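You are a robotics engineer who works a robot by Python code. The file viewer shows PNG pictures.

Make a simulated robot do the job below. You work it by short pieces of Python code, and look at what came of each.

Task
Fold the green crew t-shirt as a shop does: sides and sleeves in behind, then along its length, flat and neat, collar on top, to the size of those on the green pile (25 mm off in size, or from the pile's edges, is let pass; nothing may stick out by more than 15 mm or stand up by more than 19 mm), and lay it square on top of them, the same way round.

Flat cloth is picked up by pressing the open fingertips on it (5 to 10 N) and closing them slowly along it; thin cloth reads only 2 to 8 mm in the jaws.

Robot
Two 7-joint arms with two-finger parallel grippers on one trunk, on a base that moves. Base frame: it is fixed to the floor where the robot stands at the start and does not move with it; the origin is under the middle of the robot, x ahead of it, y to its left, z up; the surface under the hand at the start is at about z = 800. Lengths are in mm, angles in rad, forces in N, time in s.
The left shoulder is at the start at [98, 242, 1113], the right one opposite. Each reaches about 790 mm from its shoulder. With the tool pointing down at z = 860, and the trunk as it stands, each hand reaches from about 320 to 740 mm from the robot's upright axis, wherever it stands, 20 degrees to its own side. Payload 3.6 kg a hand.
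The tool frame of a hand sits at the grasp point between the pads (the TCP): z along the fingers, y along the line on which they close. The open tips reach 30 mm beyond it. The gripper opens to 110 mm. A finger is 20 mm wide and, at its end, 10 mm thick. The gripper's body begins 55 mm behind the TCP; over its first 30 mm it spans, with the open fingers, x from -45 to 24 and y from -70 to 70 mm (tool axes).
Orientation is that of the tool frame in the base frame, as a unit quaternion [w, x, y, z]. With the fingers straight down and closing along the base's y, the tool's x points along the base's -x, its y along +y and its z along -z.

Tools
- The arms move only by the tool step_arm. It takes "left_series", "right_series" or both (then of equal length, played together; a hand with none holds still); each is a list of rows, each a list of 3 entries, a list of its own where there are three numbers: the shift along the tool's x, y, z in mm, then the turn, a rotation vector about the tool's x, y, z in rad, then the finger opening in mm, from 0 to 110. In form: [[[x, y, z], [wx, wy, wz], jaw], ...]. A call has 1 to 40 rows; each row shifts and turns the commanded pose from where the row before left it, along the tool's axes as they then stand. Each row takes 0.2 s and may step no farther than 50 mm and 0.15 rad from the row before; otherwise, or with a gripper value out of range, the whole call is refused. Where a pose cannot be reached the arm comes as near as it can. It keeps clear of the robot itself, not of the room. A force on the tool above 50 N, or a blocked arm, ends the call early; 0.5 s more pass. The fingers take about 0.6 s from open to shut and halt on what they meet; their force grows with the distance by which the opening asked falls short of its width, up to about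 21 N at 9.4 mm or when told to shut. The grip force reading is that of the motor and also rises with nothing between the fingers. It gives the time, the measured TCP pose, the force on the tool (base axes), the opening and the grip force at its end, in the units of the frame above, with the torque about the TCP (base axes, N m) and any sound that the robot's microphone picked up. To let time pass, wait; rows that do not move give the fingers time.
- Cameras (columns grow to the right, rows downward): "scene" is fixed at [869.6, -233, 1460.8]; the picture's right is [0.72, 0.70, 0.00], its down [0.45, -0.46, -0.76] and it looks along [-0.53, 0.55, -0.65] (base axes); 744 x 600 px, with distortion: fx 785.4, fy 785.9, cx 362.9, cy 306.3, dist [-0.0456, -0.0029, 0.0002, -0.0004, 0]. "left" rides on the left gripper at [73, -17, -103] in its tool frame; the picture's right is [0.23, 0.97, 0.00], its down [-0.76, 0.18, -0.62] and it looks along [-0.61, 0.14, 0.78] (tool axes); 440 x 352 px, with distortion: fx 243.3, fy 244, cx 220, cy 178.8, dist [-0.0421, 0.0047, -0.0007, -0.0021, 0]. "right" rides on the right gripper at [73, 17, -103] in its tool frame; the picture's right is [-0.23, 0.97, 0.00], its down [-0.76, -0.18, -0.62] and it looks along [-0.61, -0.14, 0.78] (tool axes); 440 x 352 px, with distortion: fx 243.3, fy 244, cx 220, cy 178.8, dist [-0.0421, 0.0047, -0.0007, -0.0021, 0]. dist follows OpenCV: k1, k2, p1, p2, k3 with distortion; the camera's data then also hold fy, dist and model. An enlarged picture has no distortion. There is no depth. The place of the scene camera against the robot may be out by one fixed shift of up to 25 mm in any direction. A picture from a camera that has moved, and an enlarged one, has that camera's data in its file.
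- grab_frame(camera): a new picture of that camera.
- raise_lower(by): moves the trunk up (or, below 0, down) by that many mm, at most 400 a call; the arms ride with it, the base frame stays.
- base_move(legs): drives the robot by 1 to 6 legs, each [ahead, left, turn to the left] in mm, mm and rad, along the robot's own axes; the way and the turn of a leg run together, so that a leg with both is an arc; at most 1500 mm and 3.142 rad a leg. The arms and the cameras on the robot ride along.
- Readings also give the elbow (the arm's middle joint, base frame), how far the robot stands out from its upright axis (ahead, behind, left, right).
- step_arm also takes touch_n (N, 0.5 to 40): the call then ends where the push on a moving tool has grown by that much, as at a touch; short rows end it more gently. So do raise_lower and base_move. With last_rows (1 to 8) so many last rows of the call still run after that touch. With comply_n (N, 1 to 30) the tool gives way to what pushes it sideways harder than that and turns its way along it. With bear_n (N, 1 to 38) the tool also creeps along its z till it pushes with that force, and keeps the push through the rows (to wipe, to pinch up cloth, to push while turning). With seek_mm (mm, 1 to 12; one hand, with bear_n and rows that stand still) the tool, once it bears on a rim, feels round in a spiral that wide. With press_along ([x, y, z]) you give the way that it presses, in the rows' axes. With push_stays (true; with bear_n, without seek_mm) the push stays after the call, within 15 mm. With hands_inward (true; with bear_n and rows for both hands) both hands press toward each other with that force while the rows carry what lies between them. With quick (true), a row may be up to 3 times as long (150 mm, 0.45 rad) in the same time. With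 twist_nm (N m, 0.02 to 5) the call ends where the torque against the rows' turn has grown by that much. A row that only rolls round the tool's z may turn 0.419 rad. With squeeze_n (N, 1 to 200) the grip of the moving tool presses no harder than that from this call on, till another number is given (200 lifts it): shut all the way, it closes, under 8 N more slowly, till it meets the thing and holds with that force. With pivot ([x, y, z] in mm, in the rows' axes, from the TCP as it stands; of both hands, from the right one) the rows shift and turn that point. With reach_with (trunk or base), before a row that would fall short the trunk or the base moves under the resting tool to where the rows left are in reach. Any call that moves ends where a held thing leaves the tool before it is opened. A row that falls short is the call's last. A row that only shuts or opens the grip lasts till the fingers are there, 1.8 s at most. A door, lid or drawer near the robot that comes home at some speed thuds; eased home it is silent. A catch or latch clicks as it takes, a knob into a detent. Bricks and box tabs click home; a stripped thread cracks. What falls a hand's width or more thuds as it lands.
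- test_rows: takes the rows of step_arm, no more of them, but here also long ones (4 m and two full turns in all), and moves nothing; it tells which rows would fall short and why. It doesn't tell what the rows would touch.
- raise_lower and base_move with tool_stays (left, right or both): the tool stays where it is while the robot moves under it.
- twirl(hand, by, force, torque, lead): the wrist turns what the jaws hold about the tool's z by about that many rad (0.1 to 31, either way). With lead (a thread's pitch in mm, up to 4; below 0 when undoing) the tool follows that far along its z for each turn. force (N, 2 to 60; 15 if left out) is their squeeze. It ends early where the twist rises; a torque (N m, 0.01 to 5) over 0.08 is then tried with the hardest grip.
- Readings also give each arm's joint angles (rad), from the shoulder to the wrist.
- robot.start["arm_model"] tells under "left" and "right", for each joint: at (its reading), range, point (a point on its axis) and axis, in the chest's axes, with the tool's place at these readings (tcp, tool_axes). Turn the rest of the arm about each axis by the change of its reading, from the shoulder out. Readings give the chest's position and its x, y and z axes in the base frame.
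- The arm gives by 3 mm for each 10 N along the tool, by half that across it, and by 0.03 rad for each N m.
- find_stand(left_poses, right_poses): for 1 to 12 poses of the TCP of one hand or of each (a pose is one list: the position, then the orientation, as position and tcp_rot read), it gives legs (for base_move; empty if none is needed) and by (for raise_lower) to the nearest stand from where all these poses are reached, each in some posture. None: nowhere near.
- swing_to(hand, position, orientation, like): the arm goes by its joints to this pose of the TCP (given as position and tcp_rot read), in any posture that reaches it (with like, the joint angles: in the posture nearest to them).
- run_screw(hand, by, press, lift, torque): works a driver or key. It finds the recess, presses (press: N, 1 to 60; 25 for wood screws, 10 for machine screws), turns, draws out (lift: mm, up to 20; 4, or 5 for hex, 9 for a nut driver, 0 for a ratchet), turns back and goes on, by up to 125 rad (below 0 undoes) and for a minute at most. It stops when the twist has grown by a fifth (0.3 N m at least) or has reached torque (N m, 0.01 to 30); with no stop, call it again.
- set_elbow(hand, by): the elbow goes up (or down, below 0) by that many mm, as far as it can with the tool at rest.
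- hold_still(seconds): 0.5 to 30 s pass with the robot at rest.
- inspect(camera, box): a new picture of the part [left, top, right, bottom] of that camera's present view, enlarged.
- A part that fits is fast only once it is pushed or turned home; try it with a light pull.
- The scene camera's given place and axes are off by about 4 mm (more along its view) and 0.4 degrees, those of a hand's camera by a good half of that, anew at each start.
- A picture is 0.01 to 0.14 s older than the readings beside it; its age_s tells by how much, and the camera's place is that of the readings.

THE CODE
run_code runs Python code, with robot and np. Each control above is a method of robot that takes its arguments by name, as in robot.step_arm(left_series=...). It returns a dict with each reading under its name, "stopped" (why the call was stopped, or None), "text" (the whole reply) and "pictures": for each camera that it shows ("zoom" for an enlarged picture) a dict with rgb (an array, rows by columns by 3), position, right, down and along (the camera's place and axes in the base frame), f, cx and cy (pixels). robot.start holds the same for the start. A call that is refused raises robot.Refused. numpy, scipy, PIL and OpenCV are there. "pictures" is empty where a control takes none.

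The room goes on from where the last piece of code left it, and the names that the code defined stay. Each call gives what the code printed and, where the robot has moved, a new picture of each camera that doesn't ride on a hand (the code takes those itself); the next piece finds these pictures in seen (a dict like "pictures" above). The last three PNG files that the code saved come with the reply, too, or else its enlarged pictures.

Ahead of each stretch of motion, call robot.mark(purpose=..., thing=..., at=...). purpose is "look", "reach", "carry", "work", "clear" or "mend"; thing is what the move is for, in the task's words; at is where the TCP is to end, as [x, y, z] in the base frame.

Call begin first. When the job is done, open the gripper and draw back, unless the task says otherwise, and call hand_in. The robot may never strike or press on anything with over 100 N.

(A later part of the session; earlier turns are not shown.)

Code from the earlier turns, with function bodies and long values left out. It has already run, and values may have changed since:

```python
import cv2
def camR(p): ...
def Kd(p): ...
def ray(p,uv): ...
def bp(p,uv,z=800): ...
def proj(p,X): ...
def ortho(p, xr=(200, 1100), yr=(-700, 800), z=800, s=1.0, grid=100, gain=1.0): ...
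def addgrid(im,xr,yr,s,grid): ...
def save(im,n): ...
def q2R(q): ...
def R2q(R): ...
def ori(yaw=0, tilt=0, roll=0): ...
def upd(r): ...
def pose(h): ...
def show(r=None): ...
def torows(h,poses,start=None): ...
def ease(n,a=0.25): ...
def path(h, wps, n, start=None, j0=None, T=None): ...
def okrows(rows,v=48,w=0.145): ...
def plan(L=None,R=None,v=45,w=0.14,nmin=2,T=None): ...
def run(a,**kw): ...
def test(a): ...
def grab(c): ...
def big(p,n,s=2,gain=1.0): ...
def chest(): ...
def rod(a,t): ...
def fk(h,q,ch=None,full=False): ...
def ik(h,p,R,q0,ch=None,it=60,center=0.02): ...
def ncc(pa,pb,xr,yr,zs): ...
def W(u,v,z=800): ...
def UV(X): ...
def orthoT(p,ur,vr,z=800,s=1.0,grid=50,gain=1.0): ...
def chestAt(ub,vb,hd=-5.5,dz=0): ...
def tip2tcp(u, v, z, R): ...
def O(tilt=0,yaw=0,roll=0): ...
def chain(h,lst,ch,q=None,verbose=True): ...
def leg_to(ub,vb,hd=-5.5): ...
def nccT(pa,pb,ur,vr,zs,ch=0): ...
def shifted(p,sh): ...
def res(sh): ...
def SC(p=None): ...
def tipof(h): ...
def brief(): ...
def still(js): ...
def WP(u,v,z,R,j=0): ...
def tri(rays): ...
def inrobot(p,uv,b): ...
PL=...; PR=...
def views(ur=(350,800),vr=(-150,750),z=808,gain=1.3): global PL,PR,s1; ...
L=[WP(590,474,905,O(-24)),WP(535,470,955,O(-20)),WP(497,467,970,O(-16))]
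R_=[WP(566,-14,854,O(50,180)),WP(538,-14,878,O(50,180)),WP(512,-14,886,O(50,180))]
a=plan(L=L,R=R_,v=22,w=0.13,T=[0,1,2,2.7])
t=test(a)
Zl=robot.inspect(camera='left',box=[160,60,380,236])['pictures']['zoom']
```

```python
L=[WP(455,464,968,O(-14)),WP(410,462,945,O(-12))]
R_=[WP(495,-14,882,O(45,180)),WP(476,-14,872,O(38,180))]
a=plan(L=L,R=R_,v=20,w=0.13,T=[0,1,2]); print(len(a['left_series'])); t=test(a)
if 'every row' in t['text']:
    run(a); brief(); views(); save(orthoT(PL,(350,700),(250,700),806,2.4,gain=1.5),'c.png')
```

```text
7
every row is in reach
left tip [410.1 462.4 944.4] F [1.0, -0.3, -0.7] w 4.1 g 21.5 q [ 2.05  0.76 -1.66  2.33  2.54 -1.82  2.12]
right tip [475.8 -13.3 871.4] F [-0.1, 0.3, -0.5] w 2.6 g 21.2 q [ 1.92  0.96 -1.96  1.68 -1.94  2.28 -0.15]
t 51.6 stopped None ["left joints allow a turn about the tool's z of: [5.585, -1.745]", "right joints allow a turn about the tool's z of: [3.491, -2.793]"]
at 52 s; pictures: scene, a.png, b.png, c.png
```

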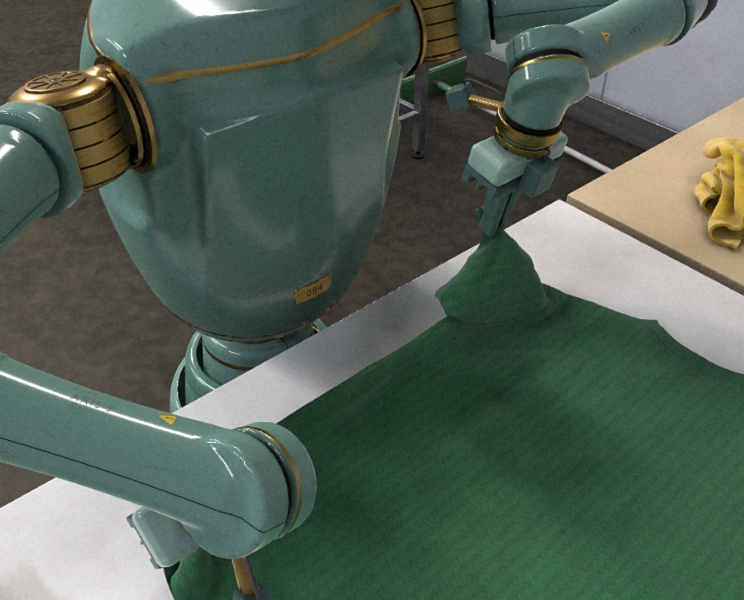

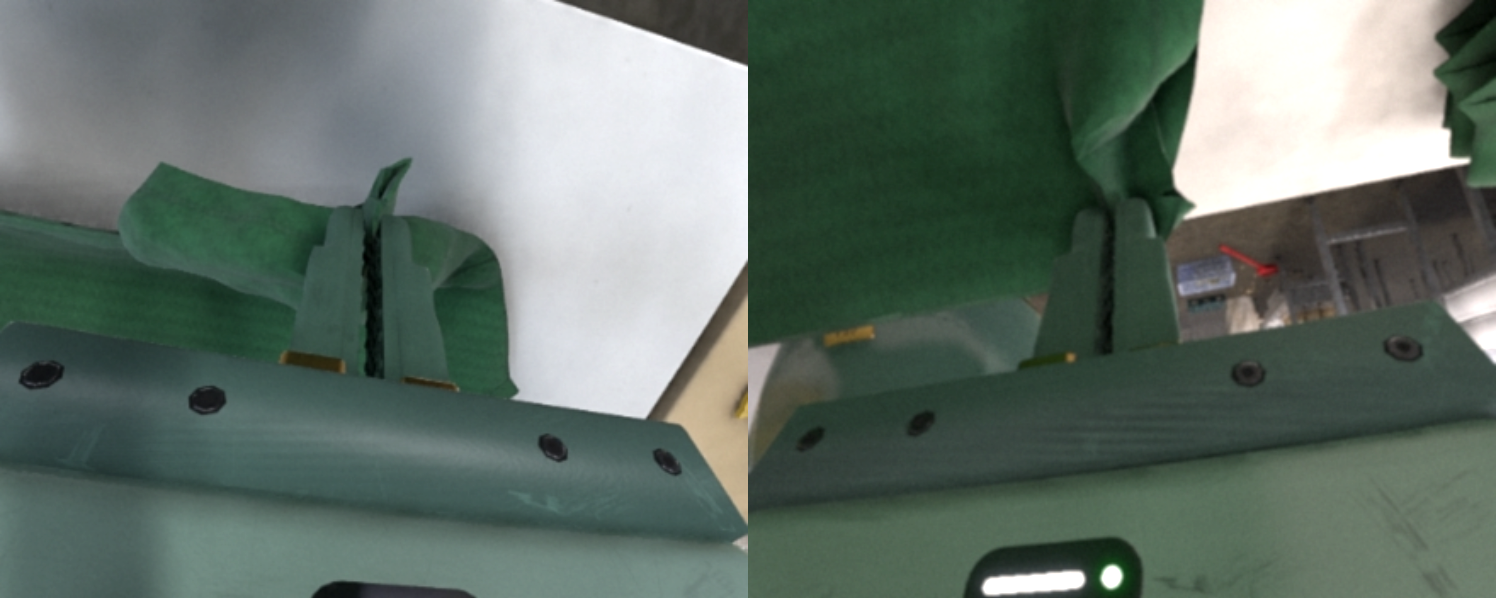

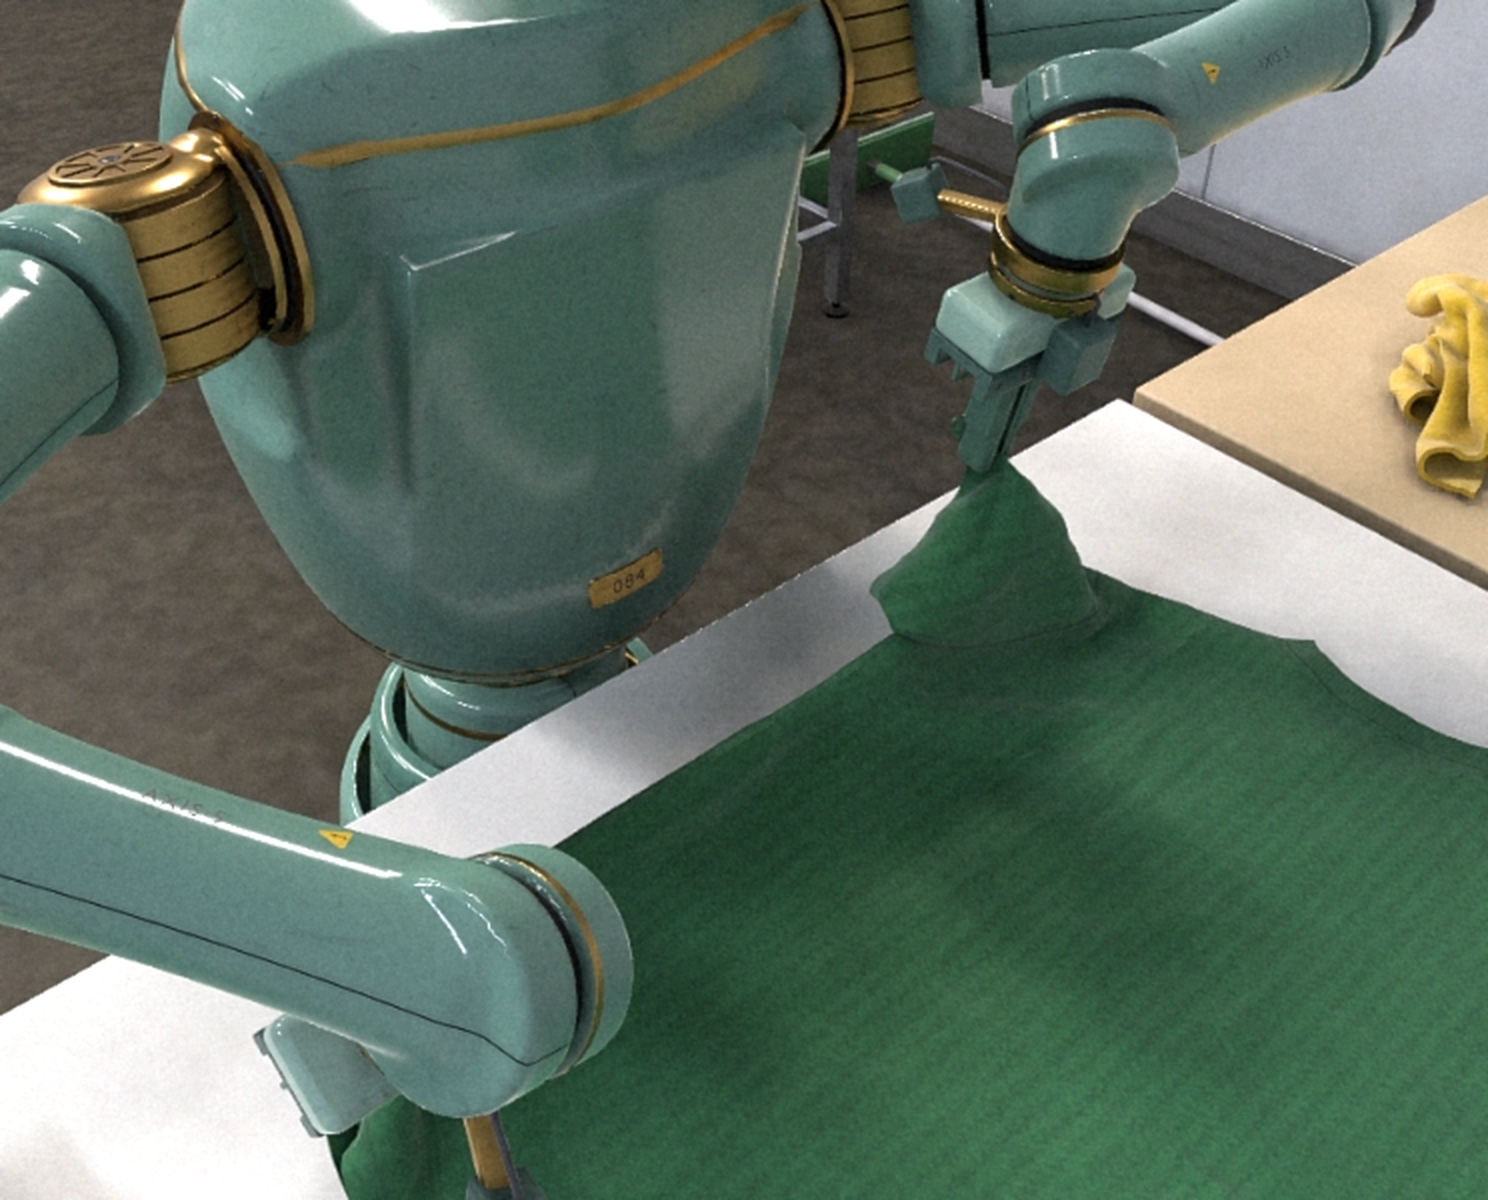

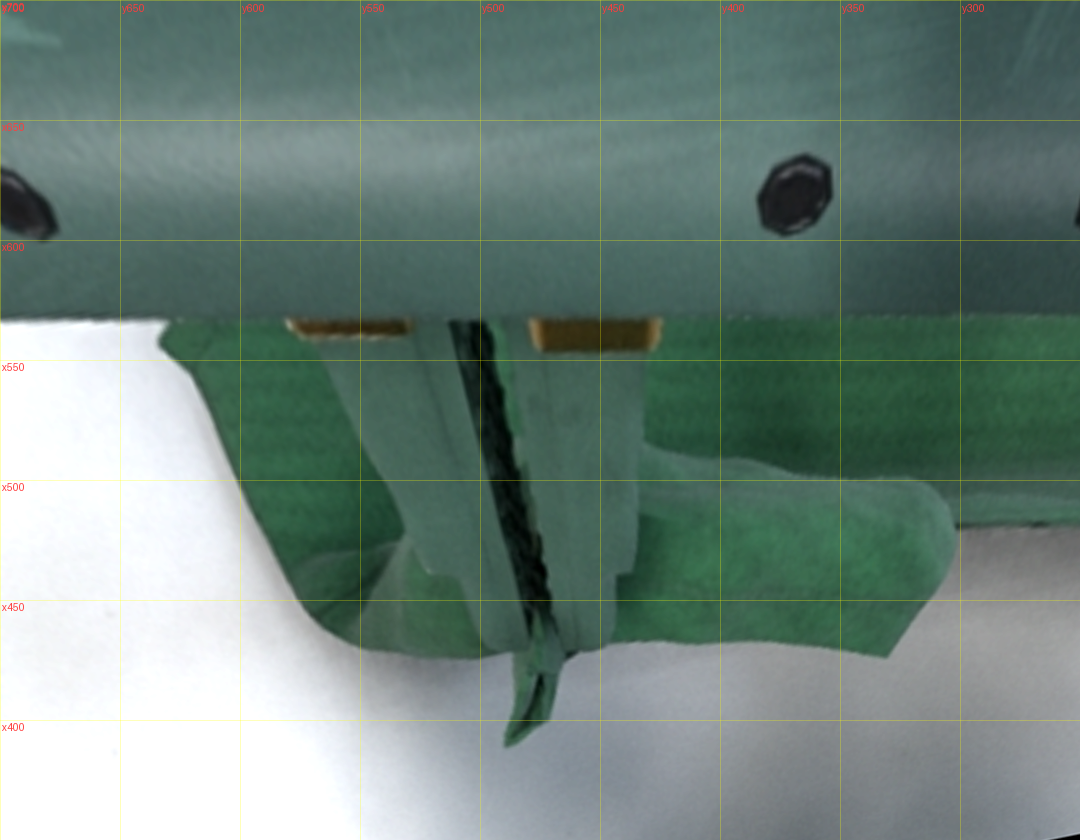

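```python
robot.mark(purpose='work',thing='green t-shirt, fold near side in',at=[float(x) for x in W(635,470,880)])
L=[WP(488,465,954,O(-12)),WP(574,468,902,O(-22)),WP(624,471,854,O(-27))]
R_=[WP(514,-14,880,O(48,180)),WP(544,-14,862,O(52,180)),WP(570,-14,836,O(52,180))]
a=plan(L=L,R=R_,v=22,w=0.13,T=[0,1,2.2,3]); print(len(a['left_series'])); t=test(a)
if 'every row' in t['text']:
    run(a); brief(); views()
```

```text
16
every row is in reach
left tip [623.8 469.9 854.2] F [1.7, 0.8, -1.3] w 4.1 g 21.1 q [ 1.77  0.33 -1.76  1.04  2.72 -2.2   1.48]
right tip [570.2 -14.6 836.2] F [-0.1, 0.3, -0.4] w 2.6 g 21.1 q [ 1.79  0.38 -2.38  0.67 -1.89  2.66 -1.  ]
t 55.6 stopped None ["left joints allow a turn about the tool's z of: [4.887, -1.745]", "right joints allow a turn about the tool's z of: [4.014, -1.92]"]
at 56 s; pictures: scene, a.png, b.png, c.png
```

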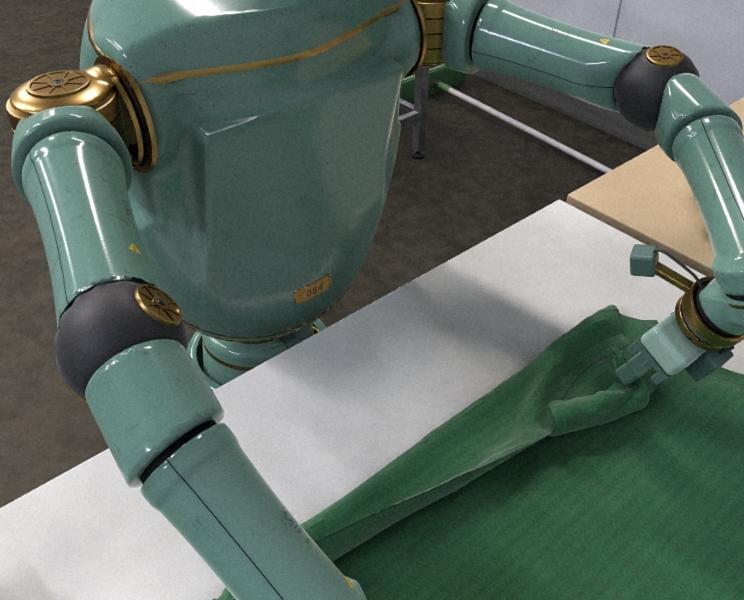

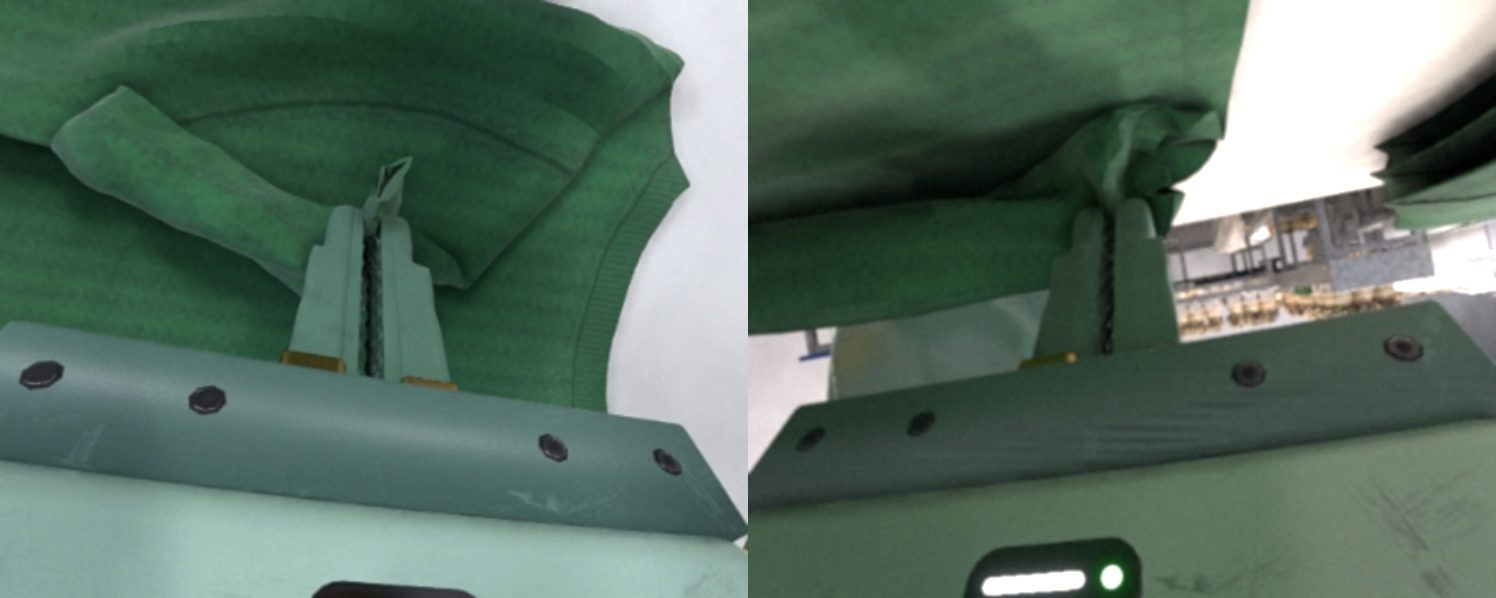

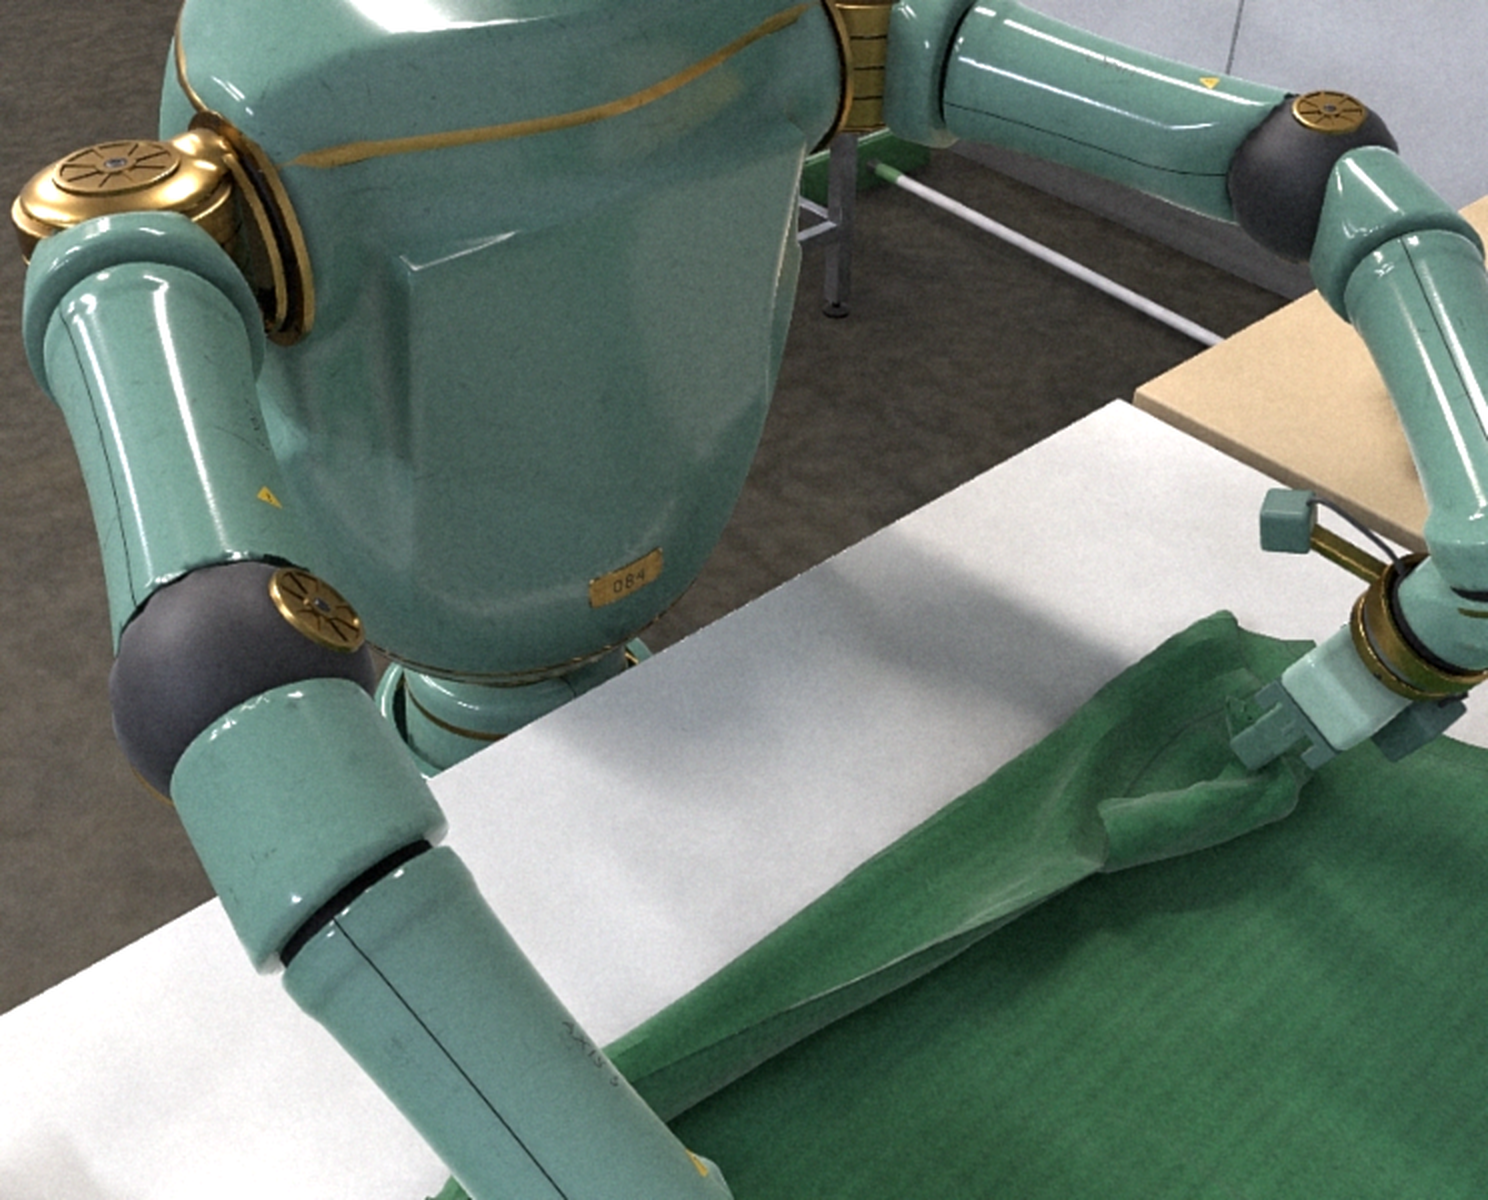

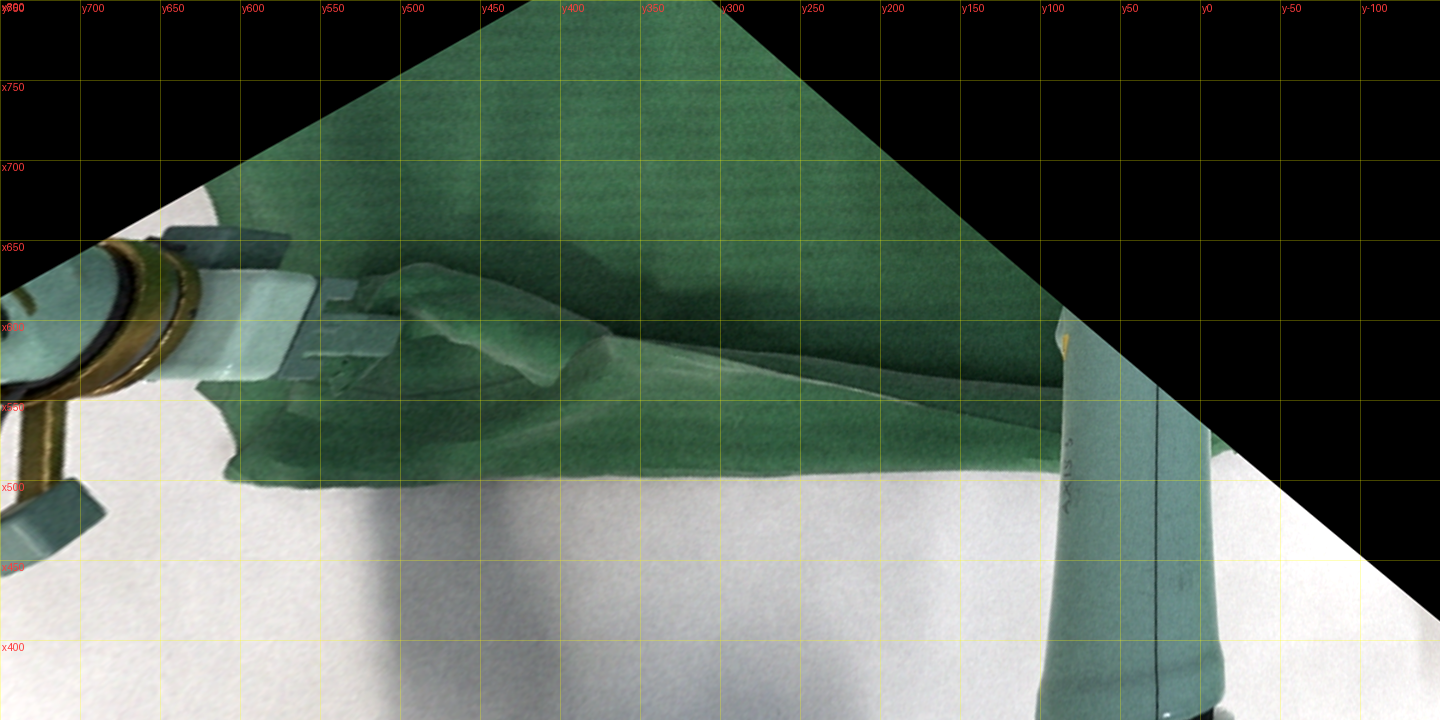

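```python
robot.mark(purpose='clear',thing='green t-shirt, near side fold',at=[float(x) for x in W(690,472,930)])
a=plan(L=[WP(630,472,848,O(-27),0),WP(632,472,847,O(-27),36)],R=[WP(576,-14,830,O(51,180),0),WP(578,-14,829,O(51,180),36)],v=5,nmin=4,T=[0,1,2]); 
run(a); brief()
b1=grab('left'); b2=grab('right')
L=[WP(672,472,848,O(-22),44),WP(700,472,905,O(-10),46)]
R_=[WP(615,-14,830,O(40,180),44),WP(640,-14,895,O(25,180),46)]
a=plan(L=L,R=R_,v=20,w=0.12,T=[0,1,2]); t=test(a)
if 'every row' in t['text']:
    run(a); brief(); views()
    save(np.clip(np.vstack([np.hstack([cv2.resize(p['rgb'],None,fx=1.7,fy=1.7) for p in pp]) for pp in [(b1,b2),(PL,PR)]])*1.3,0,255).astype(np.uint8),'a.png')
```

```text
left tip [632.  472.7 846.5] F [1.7, 1.1, -1.3] w 36.2 g 0.1 q [ 1.75  0.31 -1.75  0.97  2.72 -2.2   1.44]
right tip [578.  -14.7 829.5] F [-0.4, -0.1, -0.1] w 35.8 g 0.0 q [ 1.75  0.31 -2.46  0.53 -1.9   2.73 -1.13]
t 57.5 stopped None ["left joints allow a turn about the tool's z of: [4.887, -1.745]", "right joints allow a turn about the tool's z of: [4.189, -1.92]"]
every row is in reach
left tip [700.4 471.4 905.2] F [0.7, 0.2, -0.5] w 46.3 g 0.0 q [ 1.85  0.28 -1.68  0.91  2.48 -2.08  1.34]
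right tip [640.3 -13.5 895.7] F [0.0, 0.0, -0.2] w 45.6 g 0.1 q [ 1.98  0.57 -2.06  0.96 -1.87  2.21 -0.48]
t 60.5 stopped None ["left joints allow a turn about the tool's z of: [4.712, -1.92]", "right joints allow a turn about the tool's z of: [3.84, -2.443]"]
at 61 s; pictures: scene, b.png, c.png, a.png
```

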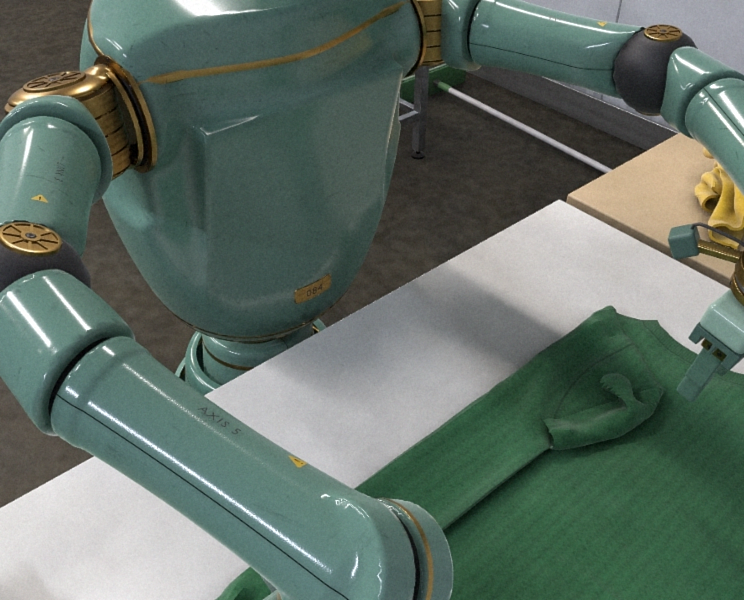

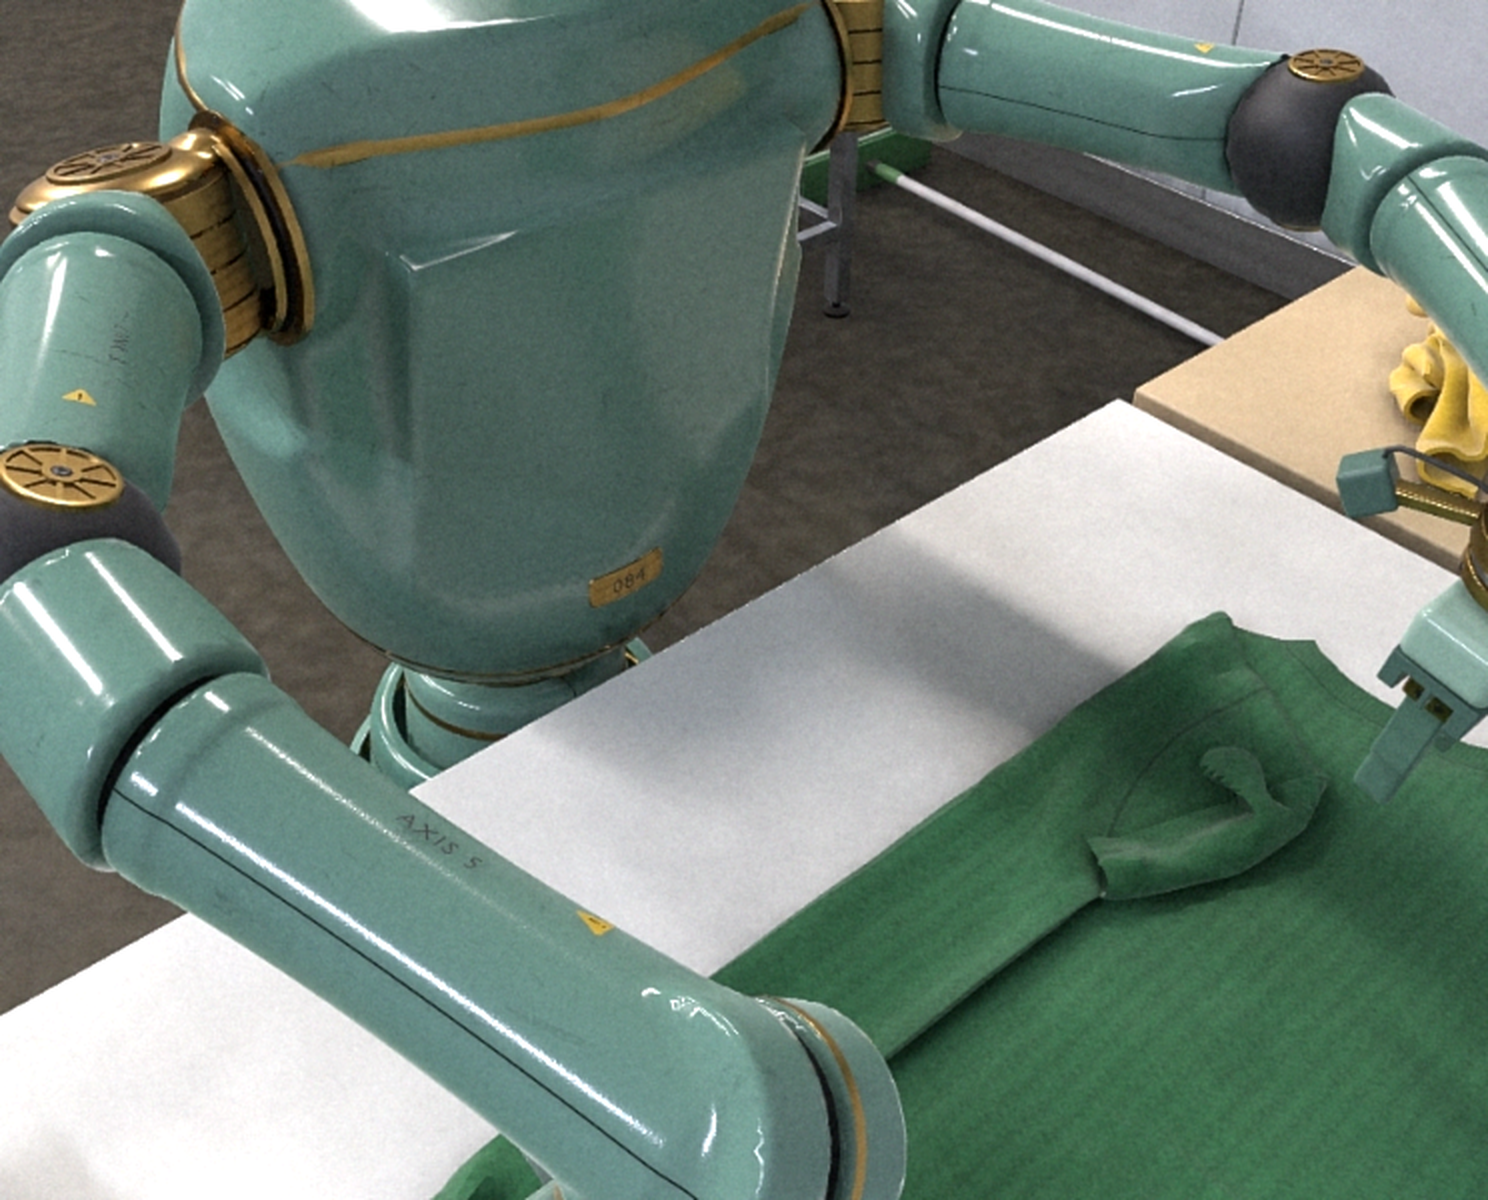

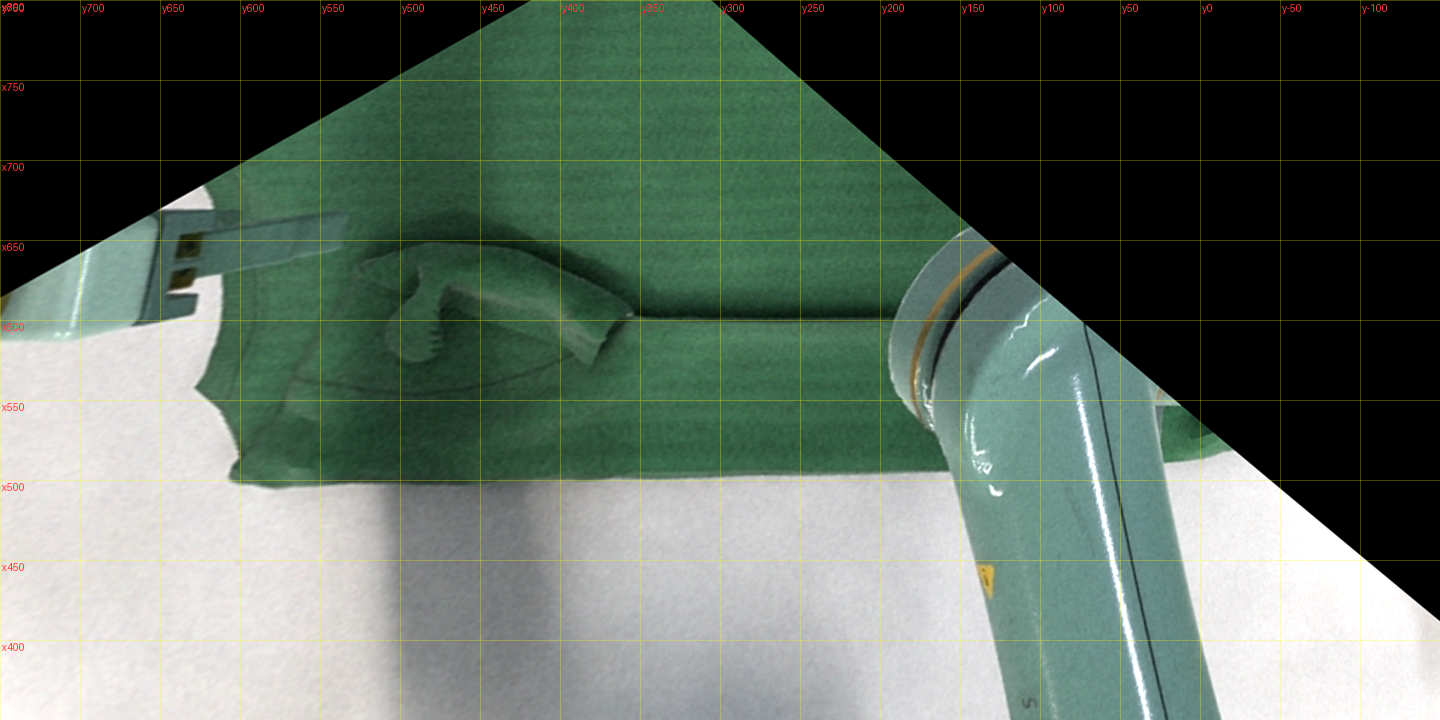

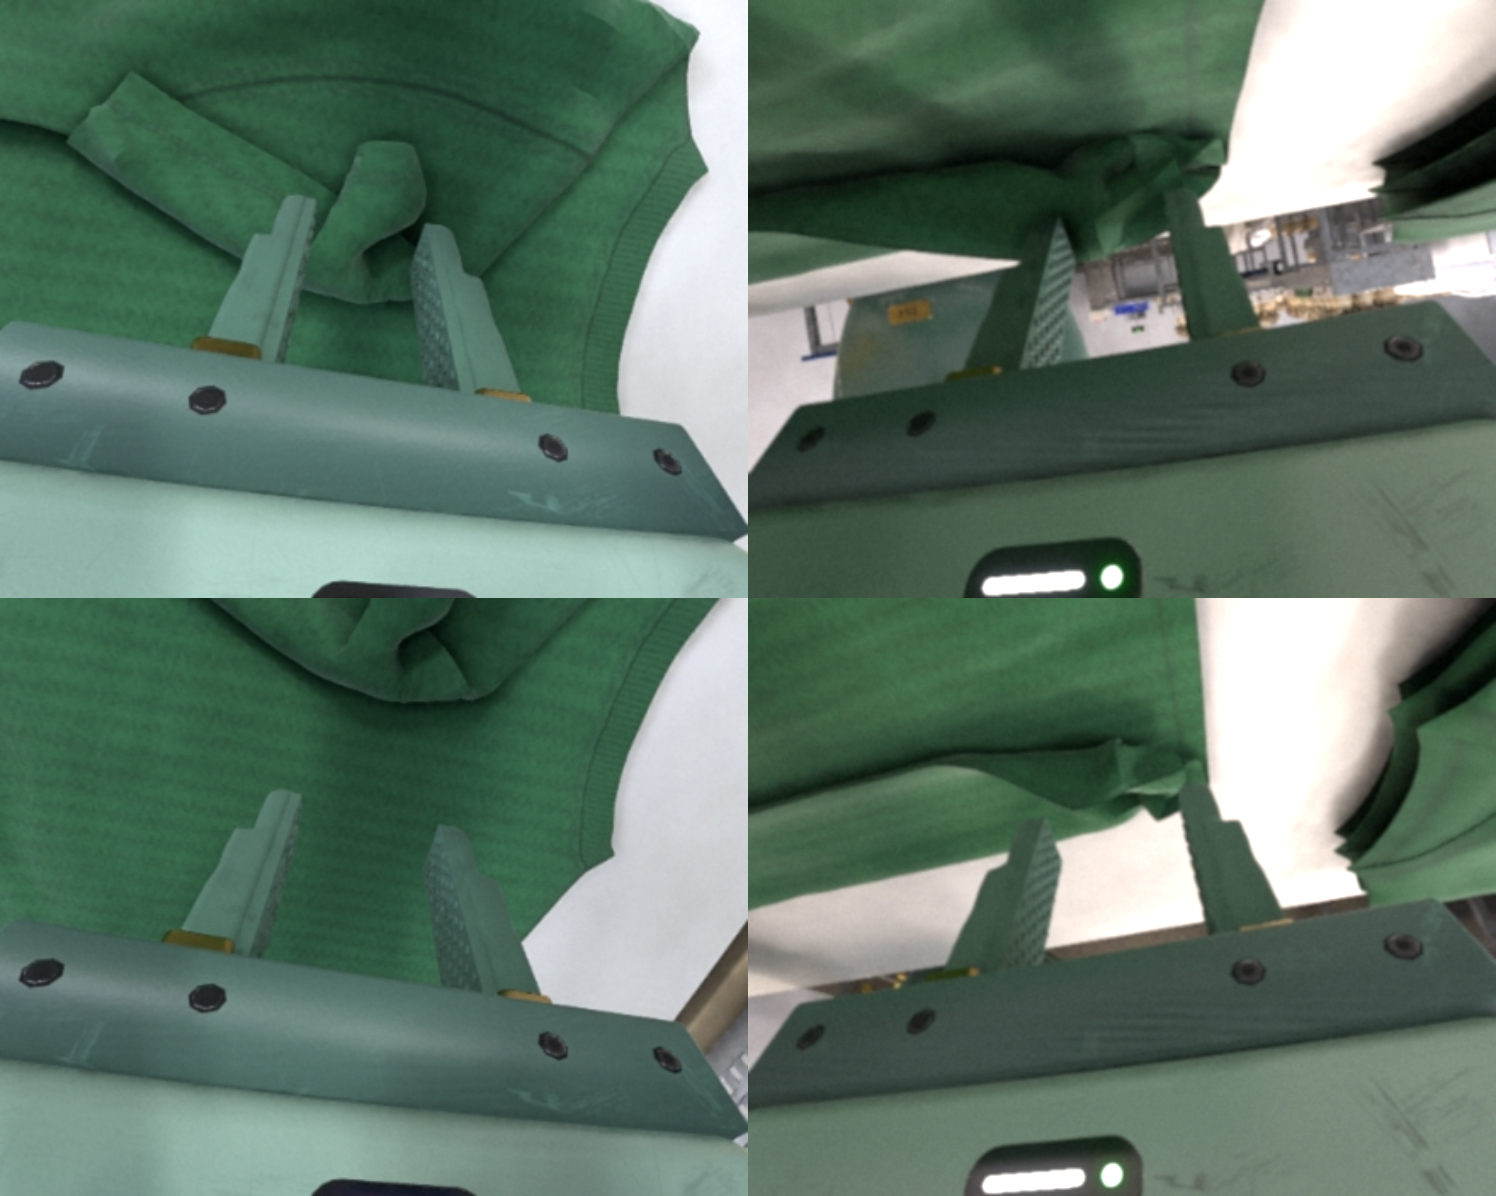

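```python
Za=robot.inspect(camera='scene',box=[520,340,690,470])['pictures']['zoom']; big(Za,'a.png',gain=1.6)
Zb=robot.inspect(camera='right',box=[90,40,300,170])['pictures']['zoom']; big(Zb,'b.png',3,gain=1.6)
save(orthoT(Zb,(480,650),(-100,150),808,4,gain=1.6),'c.png')
```

```text
at 61 s; pictures: a.png, b.png, c.png
```

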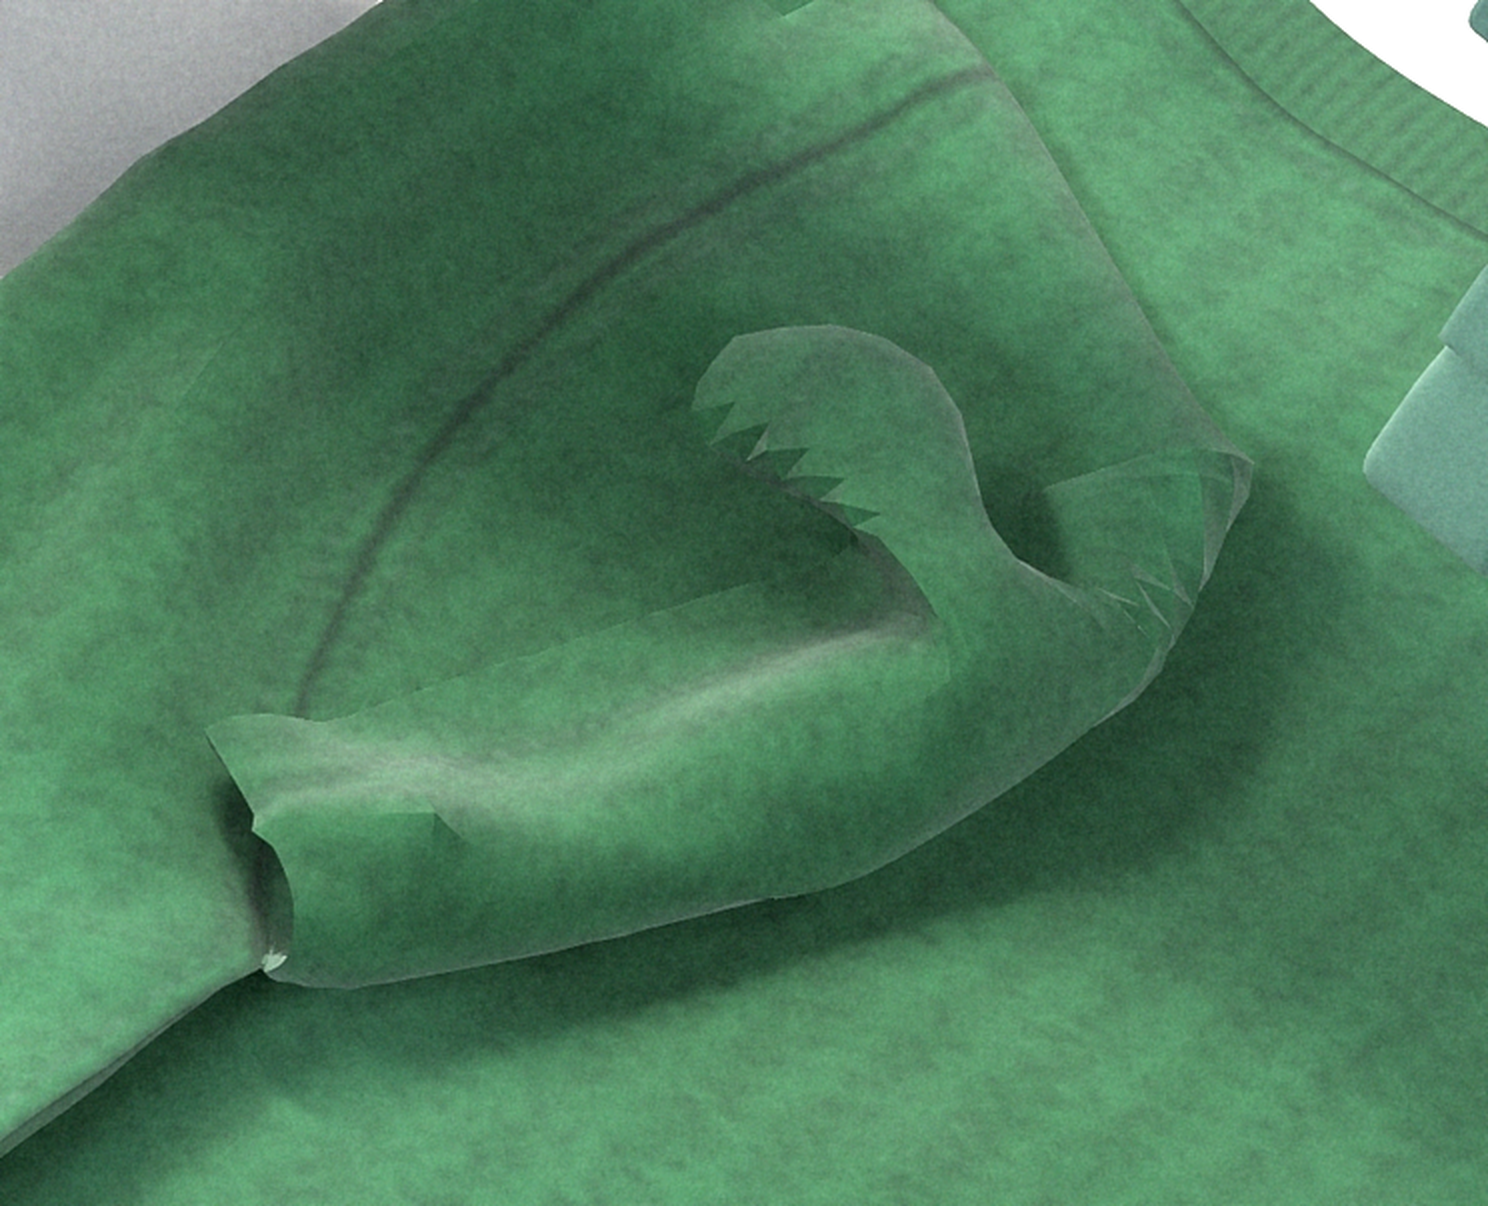

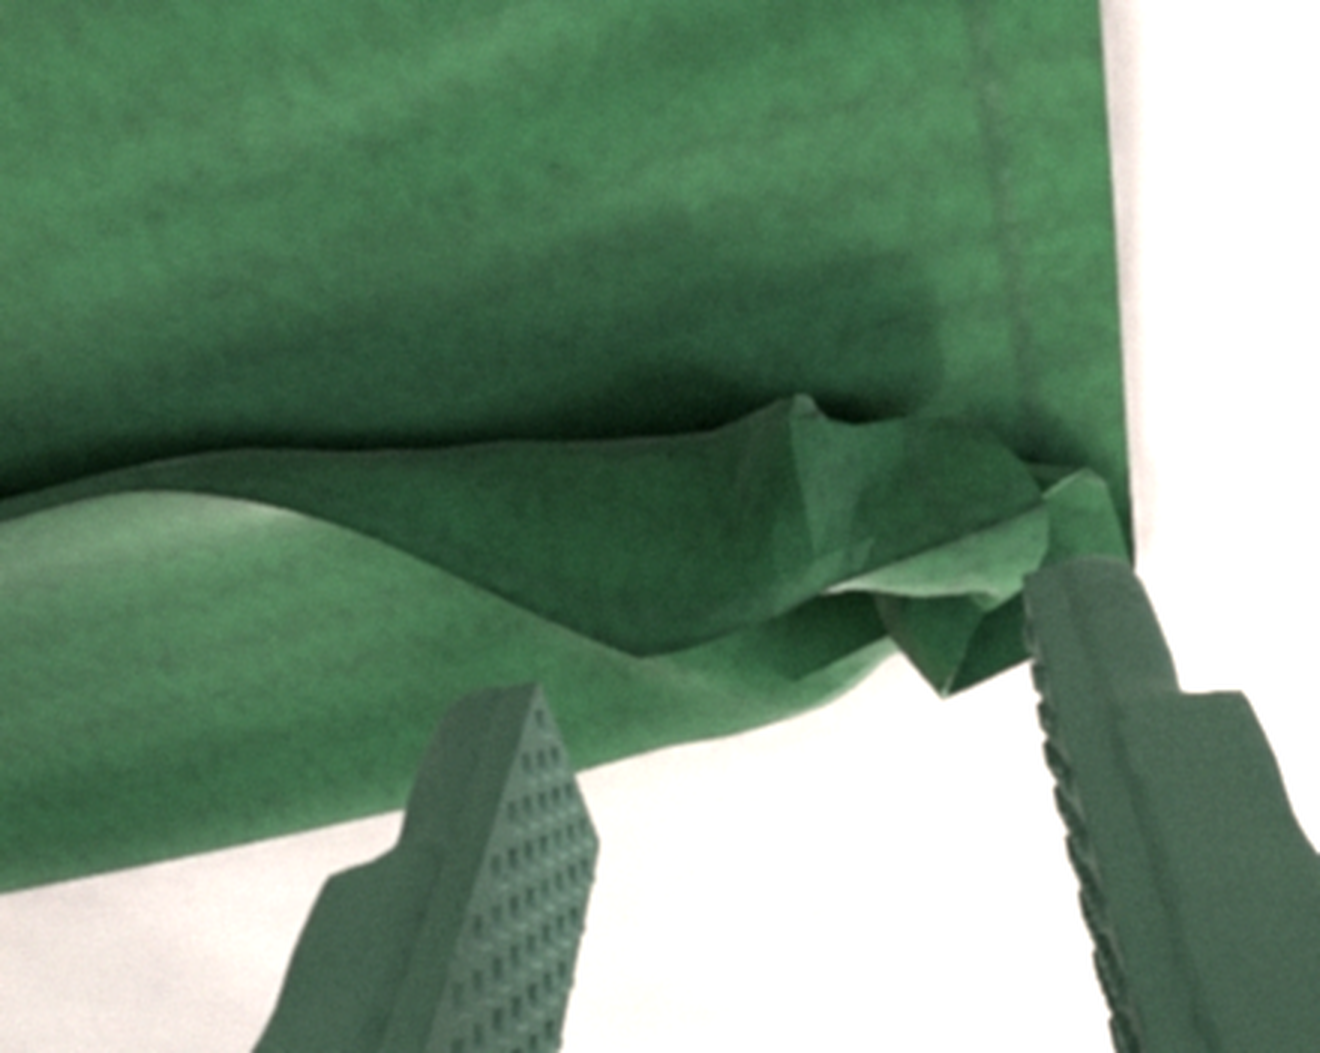

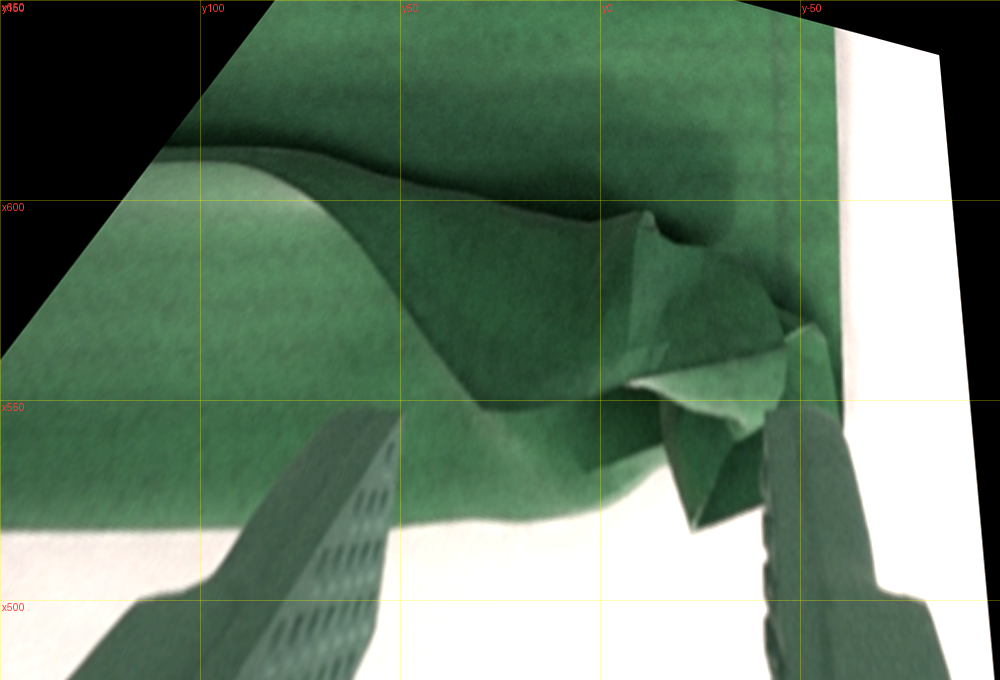

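```python
robot.mark(purpose='mend',thing='green t-shirt, turned-back cuff and hem corner',at=[float(x) for x in W(725,425,845)])
OLs=O(22,-13); ORs=O(-20,180)
L=[WP(610,452,890,O(10,-8),56),WP(556,444,850,OLs,56),WP(562,443,817,OLs,56)]
R_=[WP(570,-5,885,O(-2,180),32),WP(522,2,850,ORs,30),WP(526,2,824,ORs,30)]
a=plan(L=L,R=R_,v=30,w=0.14,T=[0,1.2,2.2,2.9]); print(len(a['left_series'])); t=test(a)
if 'every row' in t['text']:
    run(a); brief(); views()
```

```text
11
every row is in reach
left tip [561.9 442.8 817. ] F [-0.4, -0.7, 1.8] w 54.2 g 0.1 q [ 1.63  0.71 -1.7   2.15  1.44 -1.58  1.78]
right tip [525.4   1.6 822.5] F [-0.2, 0.3, 0.1] w 31.7 g 0.0 q [ 1.78  1.3  -1.86  2.29 -2.5   1.39  0.71]
t 63.1 stopped None ["left joints allow a turn about the tool's z of: [4.887, -1.222]", "right joints allow a turn about the tool's z of: [2.443, -3.84]"]
at 63 s; pictures: scene, a.png, b.png, c.png
```

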